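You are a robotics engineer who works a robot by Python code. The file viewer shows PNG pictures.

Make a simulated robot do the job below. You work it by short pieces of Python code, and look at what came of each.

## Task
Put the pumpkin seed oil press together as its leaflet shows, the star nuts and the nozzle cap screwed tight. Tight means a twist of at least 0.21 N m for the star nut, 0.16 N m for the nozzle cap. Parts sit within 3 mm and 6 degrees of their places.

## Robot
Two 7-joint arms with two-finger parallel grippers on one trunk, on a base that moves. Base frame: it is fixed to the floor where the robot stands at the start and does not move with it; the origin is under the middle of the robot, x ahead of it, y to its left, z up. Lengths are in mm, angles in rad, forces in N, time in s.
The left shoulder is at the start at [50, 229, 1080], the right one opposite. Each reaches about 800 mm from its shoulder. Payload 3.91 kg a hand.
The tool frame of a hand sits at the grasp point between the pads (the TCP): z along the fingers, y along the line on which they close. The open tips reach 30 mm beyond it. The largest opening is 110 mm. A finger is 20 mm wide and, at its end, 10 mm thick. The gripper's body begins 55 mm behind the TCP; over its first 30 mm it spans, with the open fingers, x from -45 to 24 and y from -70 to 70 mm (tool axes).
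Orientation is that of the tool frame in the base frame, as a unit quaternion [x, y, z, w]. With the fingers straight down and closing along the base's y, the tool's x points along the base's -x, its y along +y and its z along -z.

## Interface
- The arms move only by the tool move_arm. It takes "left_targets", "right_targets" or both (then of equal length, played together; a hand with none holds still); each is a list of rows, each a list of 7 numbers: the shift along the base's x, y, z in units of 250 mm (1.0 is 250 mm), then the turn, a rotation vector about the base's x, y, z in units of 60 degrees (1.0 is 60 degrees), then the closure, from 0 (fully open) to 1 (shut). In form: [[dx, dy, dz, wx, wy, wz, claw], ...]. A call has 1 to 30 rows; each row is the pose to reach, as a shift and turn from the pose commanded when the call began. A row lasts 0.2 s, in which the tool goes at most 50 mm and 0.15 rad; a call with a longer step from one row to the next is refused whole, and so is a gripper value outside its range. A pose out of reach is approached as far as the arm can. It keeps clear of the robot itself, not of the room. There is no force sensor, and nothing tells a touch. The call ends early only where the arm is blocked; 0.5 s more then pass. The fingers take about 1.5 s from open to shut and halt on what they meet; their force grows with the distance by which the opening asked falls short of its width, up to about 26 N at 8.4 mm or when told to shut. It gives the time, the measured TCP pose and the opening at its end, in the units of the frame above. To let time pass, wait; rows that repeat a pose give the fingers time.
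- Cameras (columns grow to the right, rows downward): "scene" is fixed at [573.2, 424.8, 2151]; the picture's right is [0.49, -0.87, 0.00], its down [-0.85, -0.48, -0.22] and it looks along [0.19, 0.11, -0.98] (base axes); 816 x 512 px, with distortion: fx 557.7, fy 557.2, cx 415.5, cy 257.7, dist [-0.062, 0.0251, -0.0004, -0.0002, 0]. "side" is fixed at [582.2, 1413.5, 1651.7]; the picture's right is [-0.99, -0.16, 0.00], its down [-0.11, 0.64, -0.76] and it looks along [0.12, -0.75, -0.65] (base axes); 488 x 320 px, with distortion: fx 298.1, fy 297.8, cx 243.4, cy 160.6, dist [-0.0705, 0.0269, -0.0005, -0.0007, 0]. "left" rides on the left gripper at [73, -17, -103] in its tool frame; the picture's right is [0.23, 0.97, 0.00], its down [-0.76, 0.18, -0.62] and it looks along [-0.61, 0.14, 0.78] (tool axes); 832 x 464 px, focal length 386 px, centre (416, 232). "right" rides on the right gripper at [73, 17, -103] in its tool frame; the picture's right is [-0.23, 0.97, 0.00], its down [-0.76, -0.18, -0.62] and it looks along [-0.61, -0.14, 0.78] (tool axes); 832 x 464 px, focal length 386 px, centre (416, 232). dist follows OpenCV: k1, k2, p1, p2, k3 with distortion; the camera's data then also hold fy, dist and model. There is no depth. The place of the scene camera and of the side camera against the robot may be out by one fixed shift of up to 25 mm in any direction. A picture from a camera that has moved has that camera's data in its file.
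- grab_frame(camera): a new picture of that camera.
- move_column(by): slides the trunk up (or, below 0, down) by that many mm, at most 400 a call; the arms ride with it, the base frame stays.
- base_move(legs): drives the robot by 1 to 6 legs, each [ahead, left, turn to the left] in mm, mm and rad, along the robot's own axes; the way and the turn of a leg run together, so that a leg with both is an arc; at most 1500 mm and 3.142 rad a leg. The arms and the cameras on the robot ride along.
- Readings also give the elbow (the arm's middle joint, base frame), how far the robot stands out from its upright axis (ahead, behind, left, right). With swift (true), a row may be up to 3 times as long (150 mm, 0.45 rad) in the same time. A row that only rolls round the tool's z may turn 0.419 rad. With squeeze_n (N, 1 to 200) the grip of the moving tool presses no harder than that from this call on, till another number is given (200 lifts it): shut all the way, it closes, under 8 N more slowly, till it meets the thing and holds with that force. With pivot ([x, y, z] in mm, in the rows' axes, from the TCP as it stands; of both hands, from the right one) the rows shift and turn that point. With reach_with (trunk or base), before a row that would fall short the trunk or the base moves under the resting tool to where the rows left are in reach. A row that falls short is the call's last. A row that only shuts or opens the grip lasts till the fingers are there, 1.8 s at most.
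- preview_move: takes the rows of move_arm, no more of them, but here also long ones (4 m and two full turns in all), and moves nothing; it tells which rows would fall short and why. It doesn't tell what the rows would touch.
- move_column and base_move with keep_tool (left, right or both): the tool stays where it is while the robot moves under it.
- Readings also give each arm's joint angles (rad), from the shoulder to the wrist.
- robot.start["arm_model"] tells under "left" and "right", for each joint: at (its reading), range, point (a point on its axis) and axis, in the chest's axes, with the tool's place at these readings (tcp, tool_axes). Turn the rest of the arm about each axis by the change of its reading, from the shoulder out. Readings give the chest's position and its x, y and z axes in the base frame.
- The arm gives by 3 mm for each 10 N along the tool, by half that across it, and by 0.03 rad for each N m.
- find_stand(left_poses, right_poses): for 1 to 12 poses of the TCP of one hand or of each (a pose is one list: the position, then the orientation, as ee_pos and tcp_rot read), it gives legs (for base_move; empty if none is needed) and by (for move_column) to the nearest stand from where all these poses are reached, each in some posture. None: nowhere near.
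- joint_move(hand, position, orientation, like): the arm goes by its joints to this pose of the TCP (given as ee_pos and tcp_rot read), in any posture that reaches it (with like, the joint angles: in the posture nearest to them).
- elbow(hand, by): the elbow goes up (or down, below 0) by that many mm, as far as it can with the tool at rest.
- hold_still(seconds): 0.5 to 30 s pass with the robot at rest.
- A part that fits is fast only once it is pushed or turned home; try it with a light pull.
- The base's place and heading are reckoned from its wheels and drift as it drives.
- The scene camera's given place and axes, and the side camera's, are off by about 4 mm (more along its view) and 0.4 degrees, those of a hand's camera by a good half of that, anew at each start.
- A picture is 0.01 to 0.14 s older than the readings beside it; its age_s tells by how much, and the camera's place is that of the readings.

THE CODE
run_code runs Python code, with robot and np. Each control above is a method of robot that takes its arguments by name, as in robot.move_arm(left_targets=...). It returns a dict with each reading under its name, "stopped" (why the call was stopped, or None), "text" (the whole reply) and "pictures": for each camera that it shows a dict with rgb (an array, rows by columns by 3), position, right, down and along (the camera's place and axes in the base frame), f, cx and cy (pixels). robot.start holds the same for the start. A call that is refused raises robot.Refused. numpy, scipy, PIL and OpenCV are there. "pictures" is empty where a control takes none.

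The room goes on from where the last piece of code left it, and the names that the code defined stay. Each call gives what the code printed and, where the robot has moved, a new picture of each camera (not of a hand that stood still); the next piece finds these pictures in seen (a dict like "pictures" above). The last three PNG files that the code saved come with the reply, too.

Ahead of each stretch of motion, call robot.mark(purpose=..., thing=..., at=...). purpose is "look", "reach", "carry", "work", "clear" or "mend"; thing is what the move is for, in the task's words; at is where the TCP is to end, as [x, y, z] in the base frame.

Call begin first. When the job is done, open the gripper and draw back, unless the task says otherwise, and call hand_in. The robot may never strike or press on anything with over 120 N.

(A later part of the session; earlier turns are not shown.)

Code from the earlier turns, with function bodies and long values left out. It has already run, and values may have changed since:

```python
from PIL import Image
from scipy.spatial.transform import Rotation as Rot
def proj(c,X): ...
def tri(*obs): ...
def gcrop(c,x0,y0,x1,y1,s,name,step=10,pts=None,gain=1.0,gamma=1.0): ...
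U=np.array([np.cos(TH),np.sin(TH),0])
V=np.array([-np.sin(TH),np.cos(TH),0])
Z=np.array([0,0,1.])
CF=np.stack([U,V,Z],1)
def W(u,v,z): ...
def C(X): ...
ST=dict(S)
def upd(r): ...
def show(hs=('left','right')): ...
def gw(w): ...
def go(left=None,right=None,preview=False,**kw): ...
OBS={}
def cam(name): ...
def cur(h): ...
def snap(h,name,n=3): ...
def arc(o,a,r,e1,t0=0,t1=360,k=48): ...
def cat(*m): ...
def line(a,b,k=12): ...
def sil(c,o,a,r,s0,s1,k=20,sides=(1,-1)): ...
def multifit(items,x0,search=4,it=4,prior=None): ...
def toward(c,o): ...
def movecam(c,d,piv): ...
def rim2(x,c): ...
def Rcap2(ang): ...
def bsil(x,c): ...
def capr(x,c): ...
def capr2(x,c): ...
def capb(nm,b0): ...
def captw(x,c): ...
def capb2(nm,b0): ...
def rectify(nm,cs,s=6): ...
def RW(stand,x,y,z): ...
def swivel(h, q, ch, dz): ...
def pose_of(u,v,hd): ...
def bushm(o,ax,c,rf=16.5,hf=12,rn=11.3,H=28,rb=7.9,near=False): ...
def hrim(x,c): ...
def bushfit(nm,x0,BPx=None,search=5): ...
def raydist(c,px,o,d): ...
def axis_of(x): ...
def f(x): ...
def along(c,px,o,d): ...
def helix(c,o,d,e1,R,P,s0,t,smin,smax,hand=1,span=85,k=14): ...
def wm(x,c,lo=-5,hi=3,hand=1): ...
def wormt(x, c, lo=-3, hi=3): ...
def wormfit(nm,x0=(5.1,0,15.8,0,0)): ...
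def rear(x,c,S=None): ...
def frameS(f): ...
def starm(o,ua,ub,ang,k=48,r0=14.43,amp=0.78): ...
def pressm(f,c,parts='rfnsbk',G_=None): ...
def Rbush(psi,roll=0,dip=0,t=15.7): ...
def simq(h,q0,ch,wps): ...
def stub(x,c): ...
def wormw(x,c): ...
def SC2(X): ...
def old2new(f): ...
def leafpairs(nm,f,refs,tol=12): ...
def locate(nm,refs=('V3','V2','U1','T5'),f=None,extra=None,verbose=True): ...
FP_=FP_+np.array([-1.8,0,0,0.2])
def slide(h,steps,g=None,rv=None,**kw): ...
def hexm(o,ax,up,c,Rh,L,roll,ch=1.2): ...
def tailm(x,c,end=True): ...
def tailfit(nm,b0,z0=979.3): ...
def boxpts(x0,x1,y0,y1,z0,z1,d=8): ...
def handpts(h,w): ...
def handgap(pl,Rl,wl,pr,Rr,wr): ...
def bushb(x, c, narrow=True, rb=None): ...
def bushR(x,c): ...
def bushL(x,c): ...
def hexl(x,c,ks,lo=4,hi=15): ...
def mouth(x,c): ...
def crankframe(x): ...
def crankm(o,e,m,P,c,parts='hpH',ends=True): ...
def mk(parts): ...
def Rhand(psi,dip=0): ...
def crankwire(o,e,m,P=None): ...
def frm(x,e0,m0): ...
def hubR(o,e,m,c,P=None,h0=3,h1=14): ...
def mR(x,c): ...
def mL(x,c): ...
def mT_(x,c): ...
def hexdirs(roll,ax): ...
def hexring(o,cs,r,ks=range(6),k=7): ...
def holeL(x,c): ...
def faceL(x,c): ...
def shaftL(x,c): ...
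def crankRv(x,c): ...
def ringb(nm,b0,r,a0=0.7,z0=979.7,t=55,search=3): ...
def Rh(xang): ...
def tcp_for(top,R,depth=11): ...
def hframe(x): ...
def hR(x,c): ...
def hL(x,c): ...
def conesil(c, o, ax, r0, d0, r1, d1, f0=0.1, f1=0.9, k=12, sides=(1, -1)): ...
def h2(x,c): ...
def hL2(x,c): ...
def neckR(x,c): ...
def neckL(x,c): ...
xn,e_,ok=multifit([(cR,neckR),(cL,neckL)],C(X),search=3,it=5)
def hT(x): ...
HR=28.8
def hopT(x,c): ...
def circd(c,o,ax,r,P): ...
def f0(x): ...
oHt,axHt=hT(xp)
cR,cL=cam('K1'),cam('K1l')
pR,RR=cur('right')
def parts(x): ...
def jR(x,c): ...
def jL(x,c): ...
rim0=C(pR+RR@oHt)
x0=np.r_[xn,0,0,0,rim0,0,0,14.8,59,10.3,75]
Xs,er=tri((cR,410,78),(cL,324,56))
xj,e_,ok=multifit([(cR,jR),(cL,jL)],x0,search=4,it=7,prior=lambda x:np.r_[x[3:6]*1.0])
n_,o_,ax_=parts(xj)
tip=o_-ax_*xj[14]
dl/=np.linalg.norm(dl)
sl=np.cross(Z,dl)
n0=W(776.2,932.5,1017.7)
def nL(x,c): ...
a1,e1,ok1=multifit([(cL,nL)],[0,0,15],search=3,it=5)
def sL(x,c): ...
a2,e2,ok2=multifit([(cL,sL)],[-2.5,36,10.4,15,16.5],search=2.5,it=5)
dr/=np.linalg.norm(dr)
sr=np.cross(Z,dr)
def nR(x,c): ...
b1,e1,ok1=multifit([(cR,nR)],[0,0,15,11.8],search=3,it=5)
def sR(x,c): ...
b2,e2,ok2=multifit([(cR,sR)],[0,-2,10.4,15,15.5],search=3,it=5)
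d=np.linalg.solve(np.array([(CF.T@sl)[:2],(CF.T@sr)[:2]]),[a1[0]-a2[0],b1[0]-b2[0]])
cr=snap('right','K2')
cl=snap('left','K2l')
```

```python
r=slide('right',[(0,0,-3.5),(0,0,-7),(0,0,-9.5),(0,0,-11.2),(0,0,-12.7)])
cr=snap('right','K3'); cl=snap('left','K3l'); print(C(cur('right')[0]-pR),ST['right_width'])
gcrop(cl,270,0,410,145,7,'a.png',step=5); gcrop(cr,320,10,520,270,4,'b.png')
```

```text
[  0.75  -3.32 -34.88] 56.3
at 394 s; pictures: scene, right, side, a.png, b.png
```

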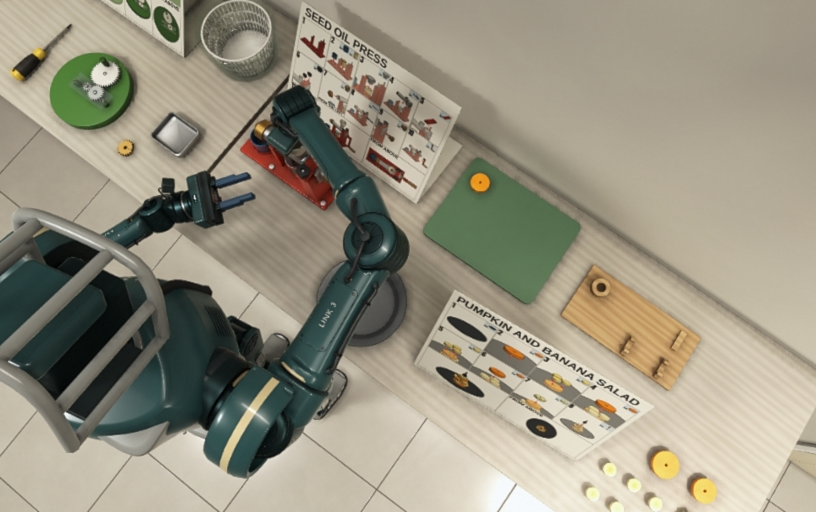

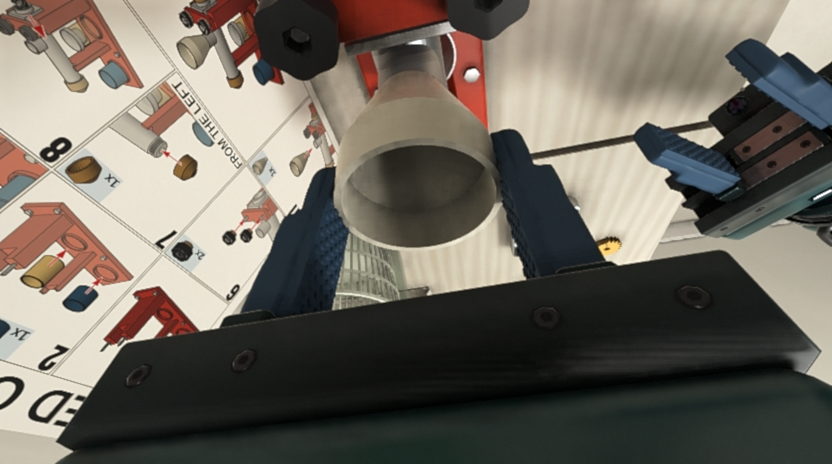

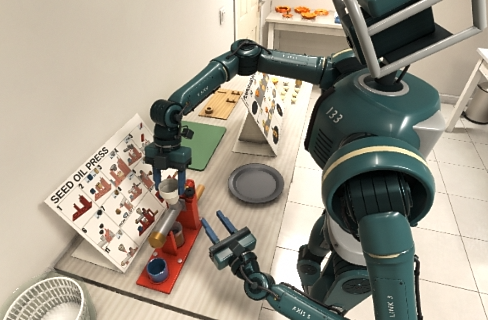

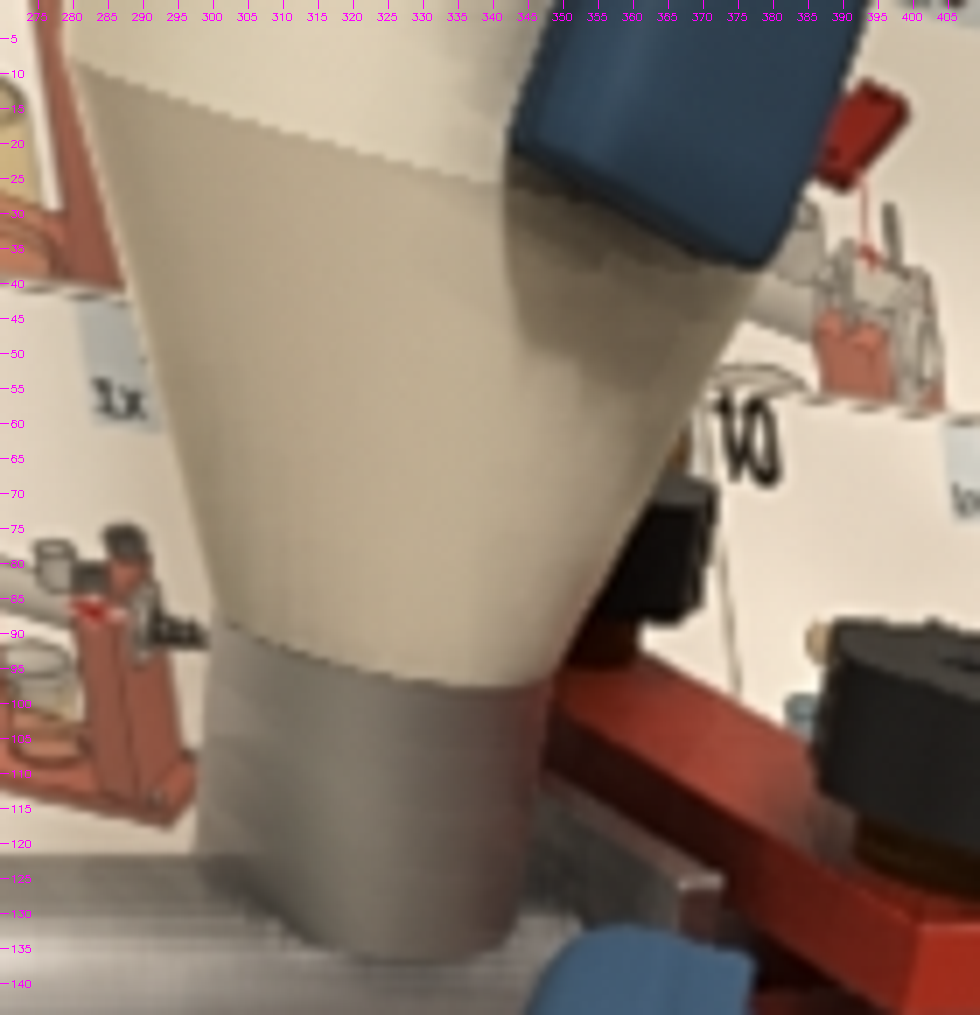

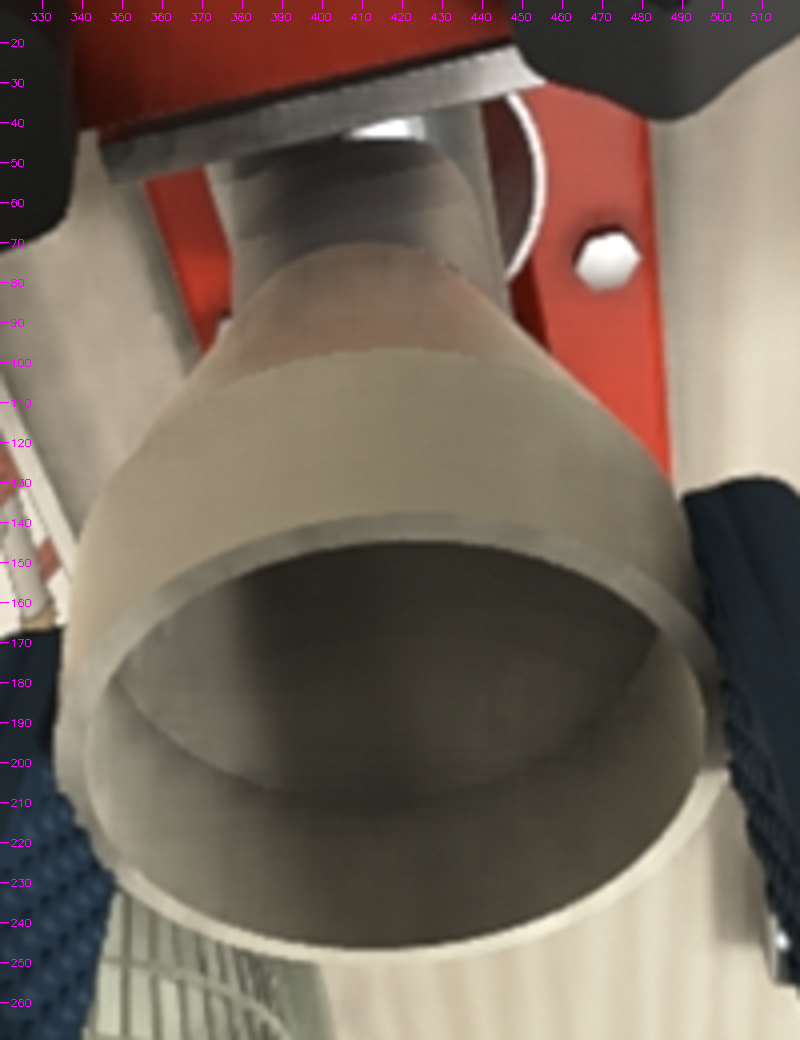

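```python
FP_=np.array(FP_,float).copy(); FP_[0]+=776.2-774.14; FP_[1]+=932.5-940.74; S2,ua,ub=frameS(FP_)
end=S2(-8,-135,1135)
robot.mark(purpose='clear',thing='hopper',at=[float(x) for x in end])
r=slide('right',[(0,0,2.0)])
r=slide('right',[(0,0,0)],g=gw(84))
p_,R_=cur('right')
r=go(right=[(p_+Z*52,R_,gw(90),28),(end,R_,gw(90))]); show()
cr=snap('right','K4'); cl=snap('left','K4l')
gcrop(cr,320,30,540,290,4,'a.png'); gcrop(cl,0,0,480,300,2.5,'b.png',step=20)
```

```text
left uvz [ 631.51  989.04 1019.  ] x [-0.098, 0.095, 0.991] z [0.732, -0.667, 0.137] w 36.3 q [-0.438, 0.56, -0.209, 2.077, -0.618, 0.405, -2.115] elb [ 217.98 1224.67 1031.2 ]
right uvz [ 759.05  757.66 1134.8 ] x [-0.042, -0.963, -0.267] z [0.013, 0.267, -0.964] w 89.5 q [1.82, 0.599, -1.801, 1.656, -1.243, 1.229, 2.637] elb [ 591.51  455.1  1344.2 ]
base [268.89 834.33] 1.84 chest z 1282.9 out [546.0, 295.0, 459.0, 455.0] t 398.1
at 398 s; pictures: scene, right, side, a.png, b.png
```

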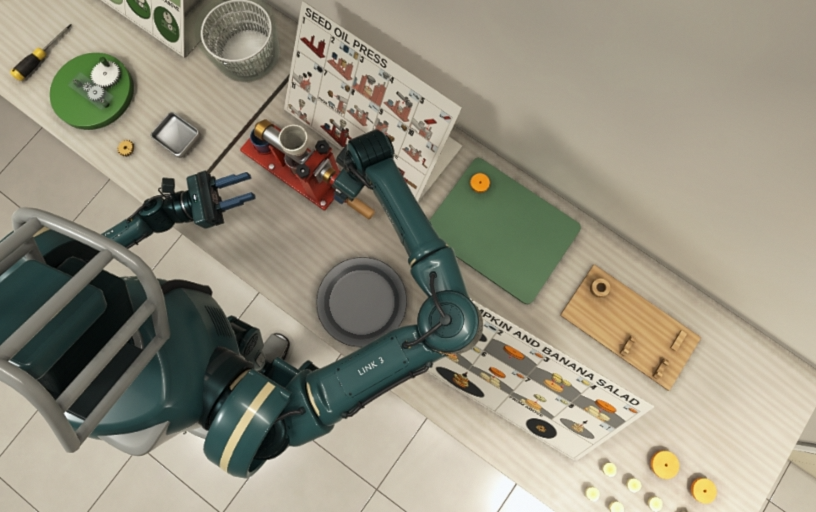

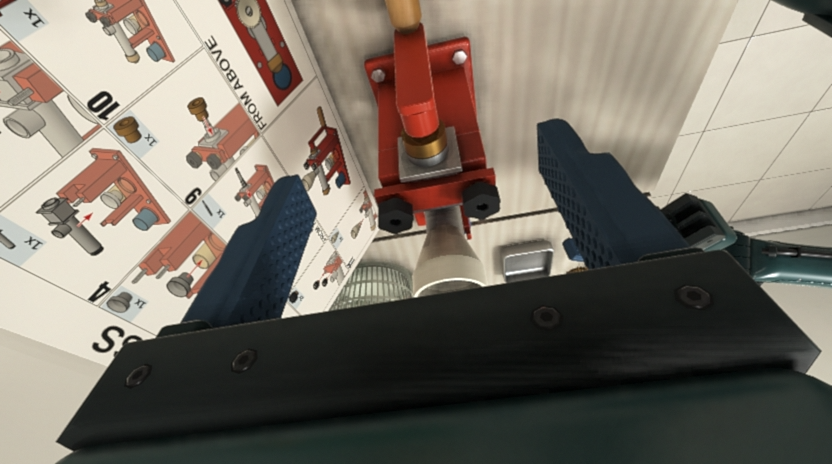

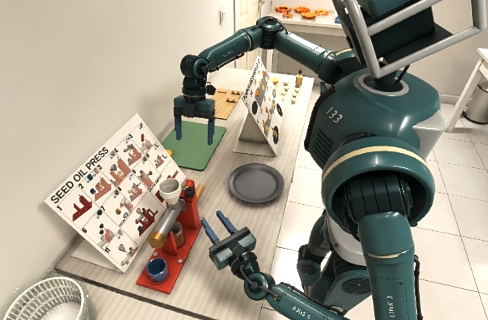

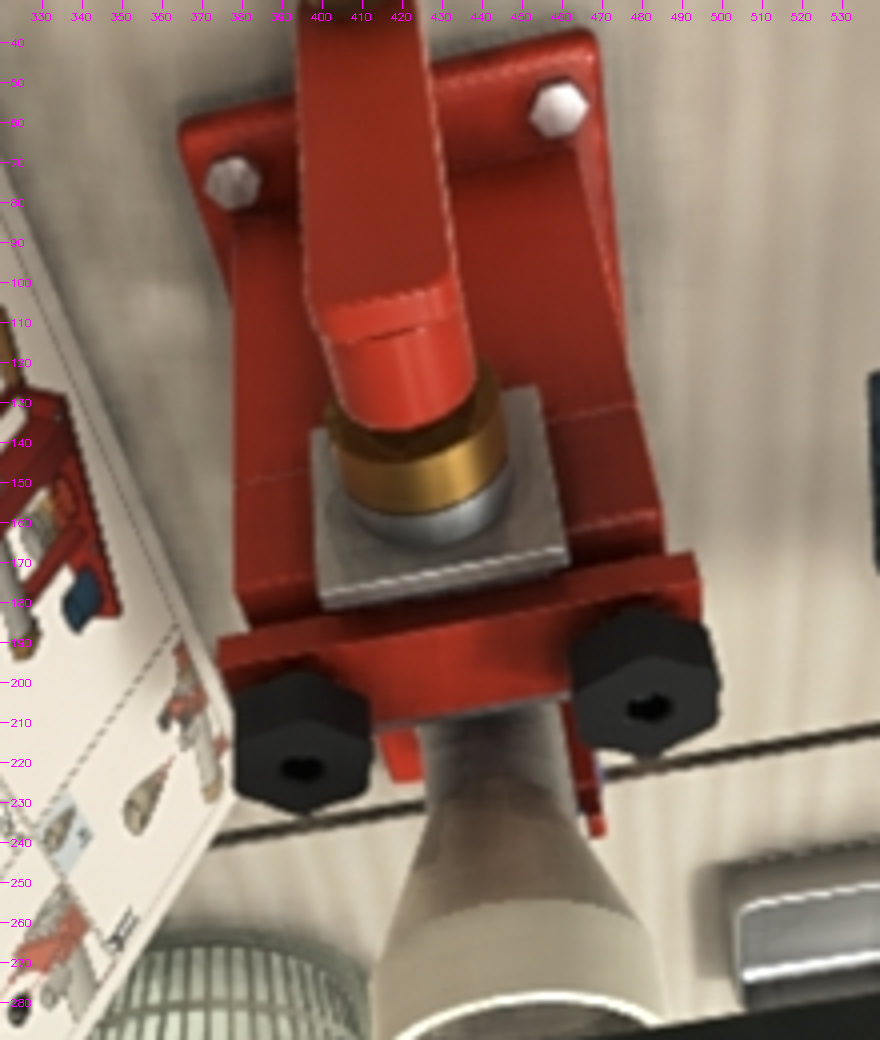

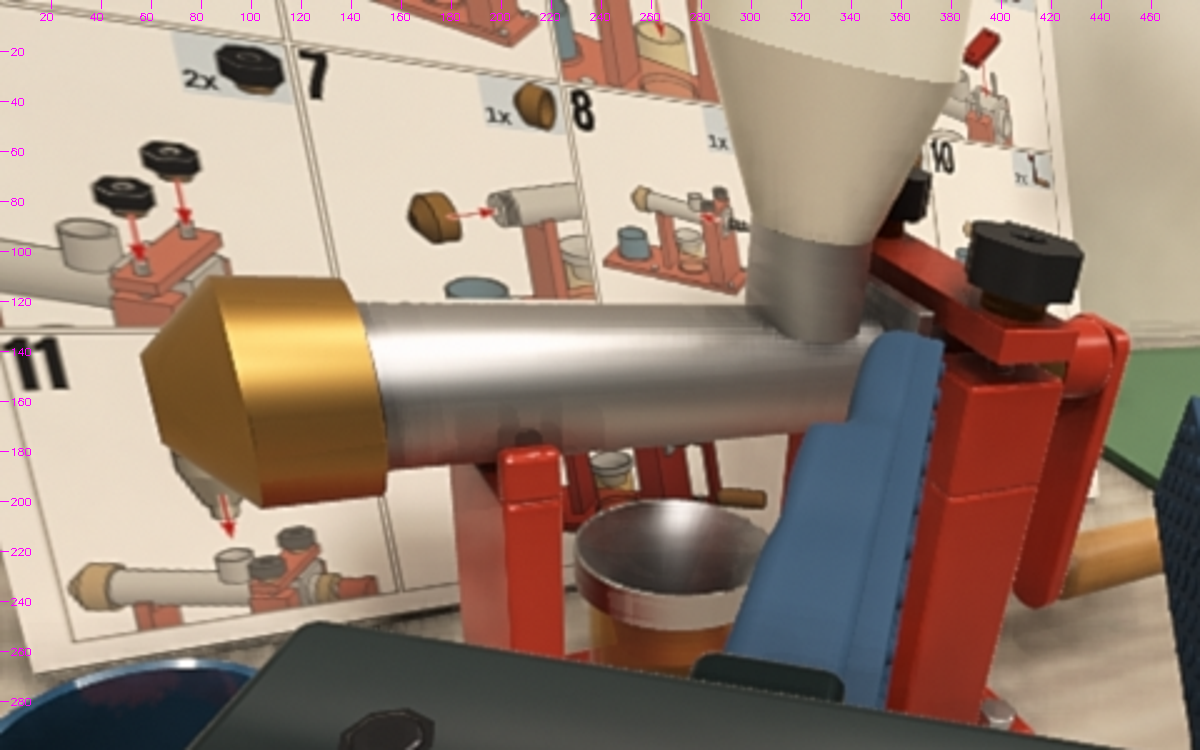

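```python
locate('K4')
print('barrel face',ringb('K4',-31,17,t=50),'bush back',ringb('K4',-43,17,t=50),'hub face',ringb('K4',-49,13,t=55))
c=cam('K4'); cL=cam('K4l')
def crk(x,c):
    o=S2(*x[:3]); Rm=Rot.from_rotvec(ub*x[3]+ua*x[4]).as_matrix(); e=Rm@ub; m=Rm@(-Z); n=np.cross(e,m); b=o-e*27.3
    return cat(arc(o-e*0.5,e,13,toward(c,o),-70,70,30),line(b+n*12.5+m*3,b+n*12.5+m*85,30),line(b-n*12.5+m*3,b-n*12.5+m*85,30))
def crkL(x,c):
    o=S2(*x[:3])+ub*x[5]; Rm=Rot.from_rotvec(ub*x[3]+ua*x[4]).as_matrix(); e=Rm@ub; m=Rm@(-Z); n=np.cross(e,m); b=o-e*27.5+n*12.3
    return line(b+m*5,b+m*80,30)
x,e_,ok=multifit([(c,crk),(cL,crkL)],[0.7,-49,979.7,0,0,0],search=4,it=5,prior=lambda x:np.array([(x[2]-979.7)*10,x[5]*0.1])); print('crank',np.round(x[:3],2),'roll,pitch deg',np.degrees(x[3:5]).round(1),e_,ok)
def hpL(x,c):
    ax=Z+sl*x[2]; ax/=np.linalg.norm(ax); o=n0+sl*x[0]+Z*x[1]; return cat(conesil(c,o+ax*38.3,ax,x[3]+13.8,0,x[3],38.3,0.1,0.9,20),arc(o,ax,x[3],toward(c,o),-70,70,20))
x2,e_,ok=multifit([(cL,hpL)],[-0.5,0,0,15.1],search=3,it=5); a1,_,_=multifit([(cL,lambda x,c:sil(c,n0+sl*x[0],-Z,15,3,17,16))],[-0.5],search=3,it=3)
print('hopper off',round(x2[0]-a1[0],2),'dz',round(x2[1],2),'lean deg',round(np.degrees(x2[2]),2),e_)
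s0=robot.start['pictures']['scene']['rgb']; s1=snap('scene','scE')['rgb']
Image.fromarray(np.vstack([s0,s1])).resize((1224,1536),Image.BICUBIC).save('a.png')
gcrop(c,380,90,480,190,9,'b.png',step=5)
```

```text
K4 210 pts; shift a,b,z [ 3.27  1.81 -0.39] rot mrad [-0.6  0.5 13.7] res px 0.14
barrel face ([-30.73, 0.88], 0.02) bush back ([-44.49, 0.8], 0.02) hub face ([-48.73, 0.87], 0.13)
crank [  1.06 -48.31 979.71] roll,pitch deg [ 0.3 -0.2] 0.21 [0.98, 1.0]
hopper off 0.47 dz -0.27 lean deg -0.96 0.21
at 398 s; pictures: a.png, b.png
```

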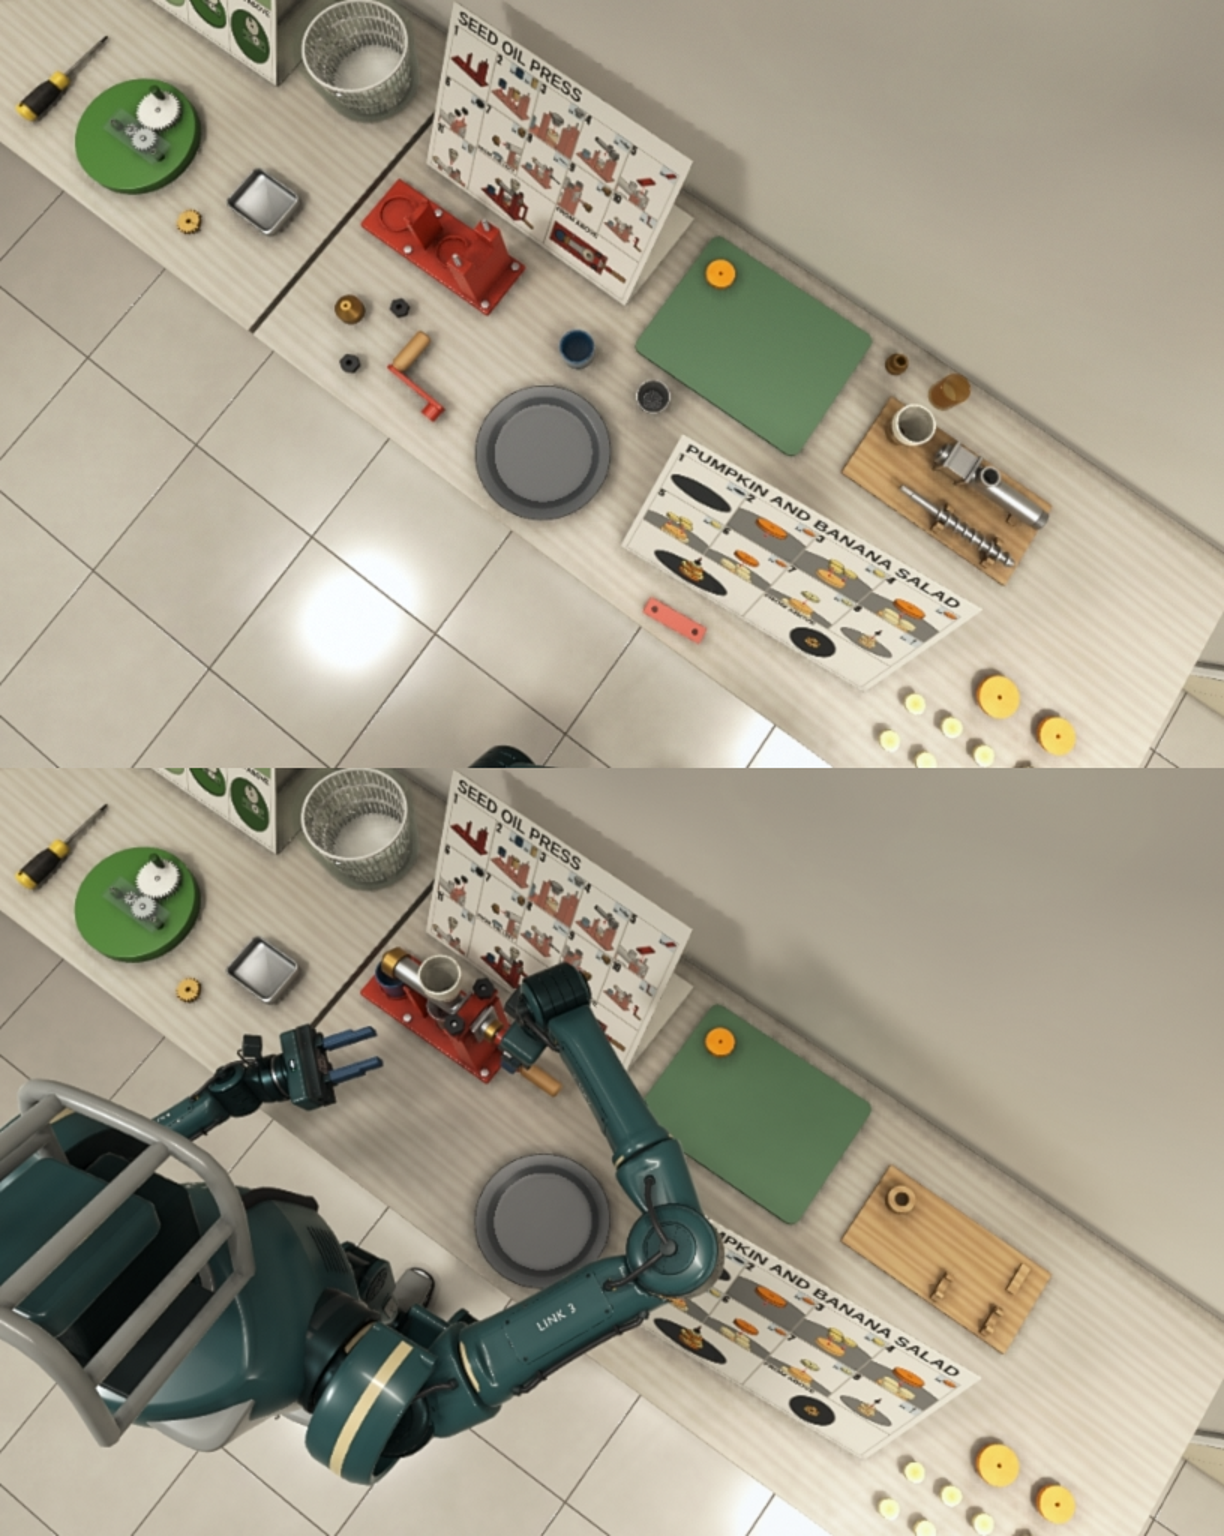

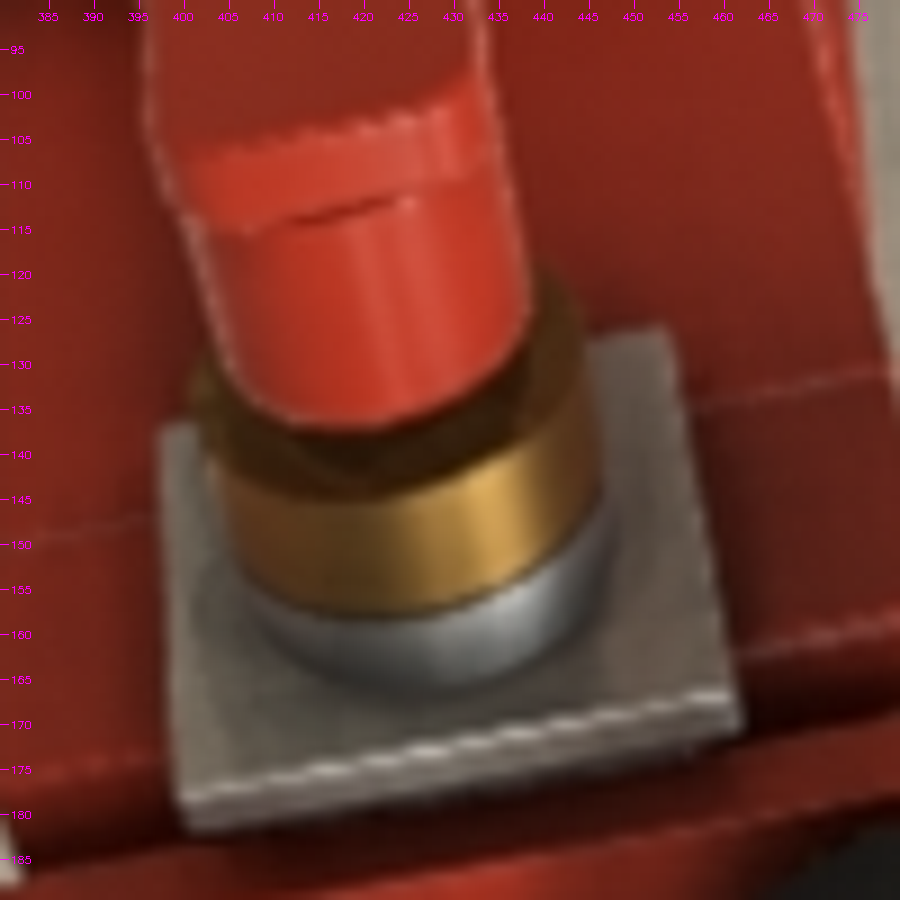

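```python
def gaps(nm):
    locate(nm,verbose=False); a=ringb(nm,-31,17,t=50)[0][0]; b=ringb(nm,-44.3,17,t=50)[0][0]; h=ringb(nm,-48.8,13,t=55)[0][0]
    print(nm,'barrel',a,'bush gap',round(a-b-11.9,2),'hub from barrel',round(a-h,2))
gaps('K4')
r=upd(robot.hold_still(seconds=20)); snap('right','K5'); gaps('K5')
gcrop(OBS['K5'],380,90,480,190,9,'b.png',step=5)
```

```text
K4 barrel -30.73 bush gap 1.87 hub from barrel 18.0
K5 barrel -30.67 bush gap 1.92 hub from barrel 18.16
at 418 s; pictures: scene, side, b.png
```

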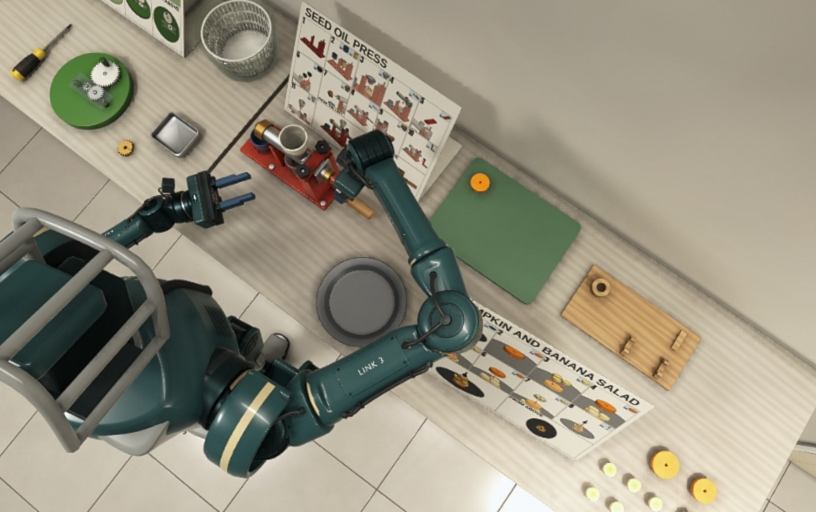

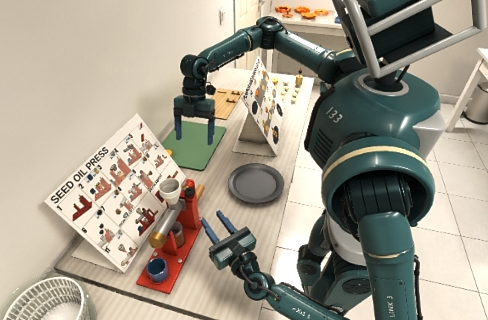

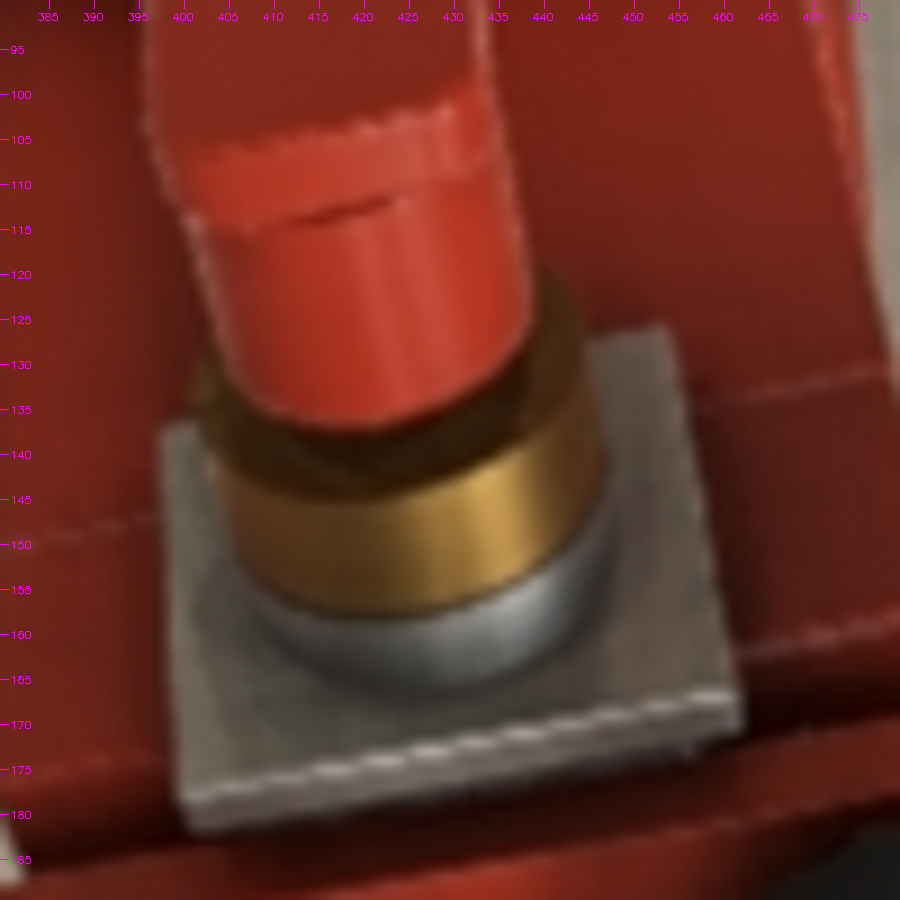

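Request:
hand_in()

```text
Handed in.
```

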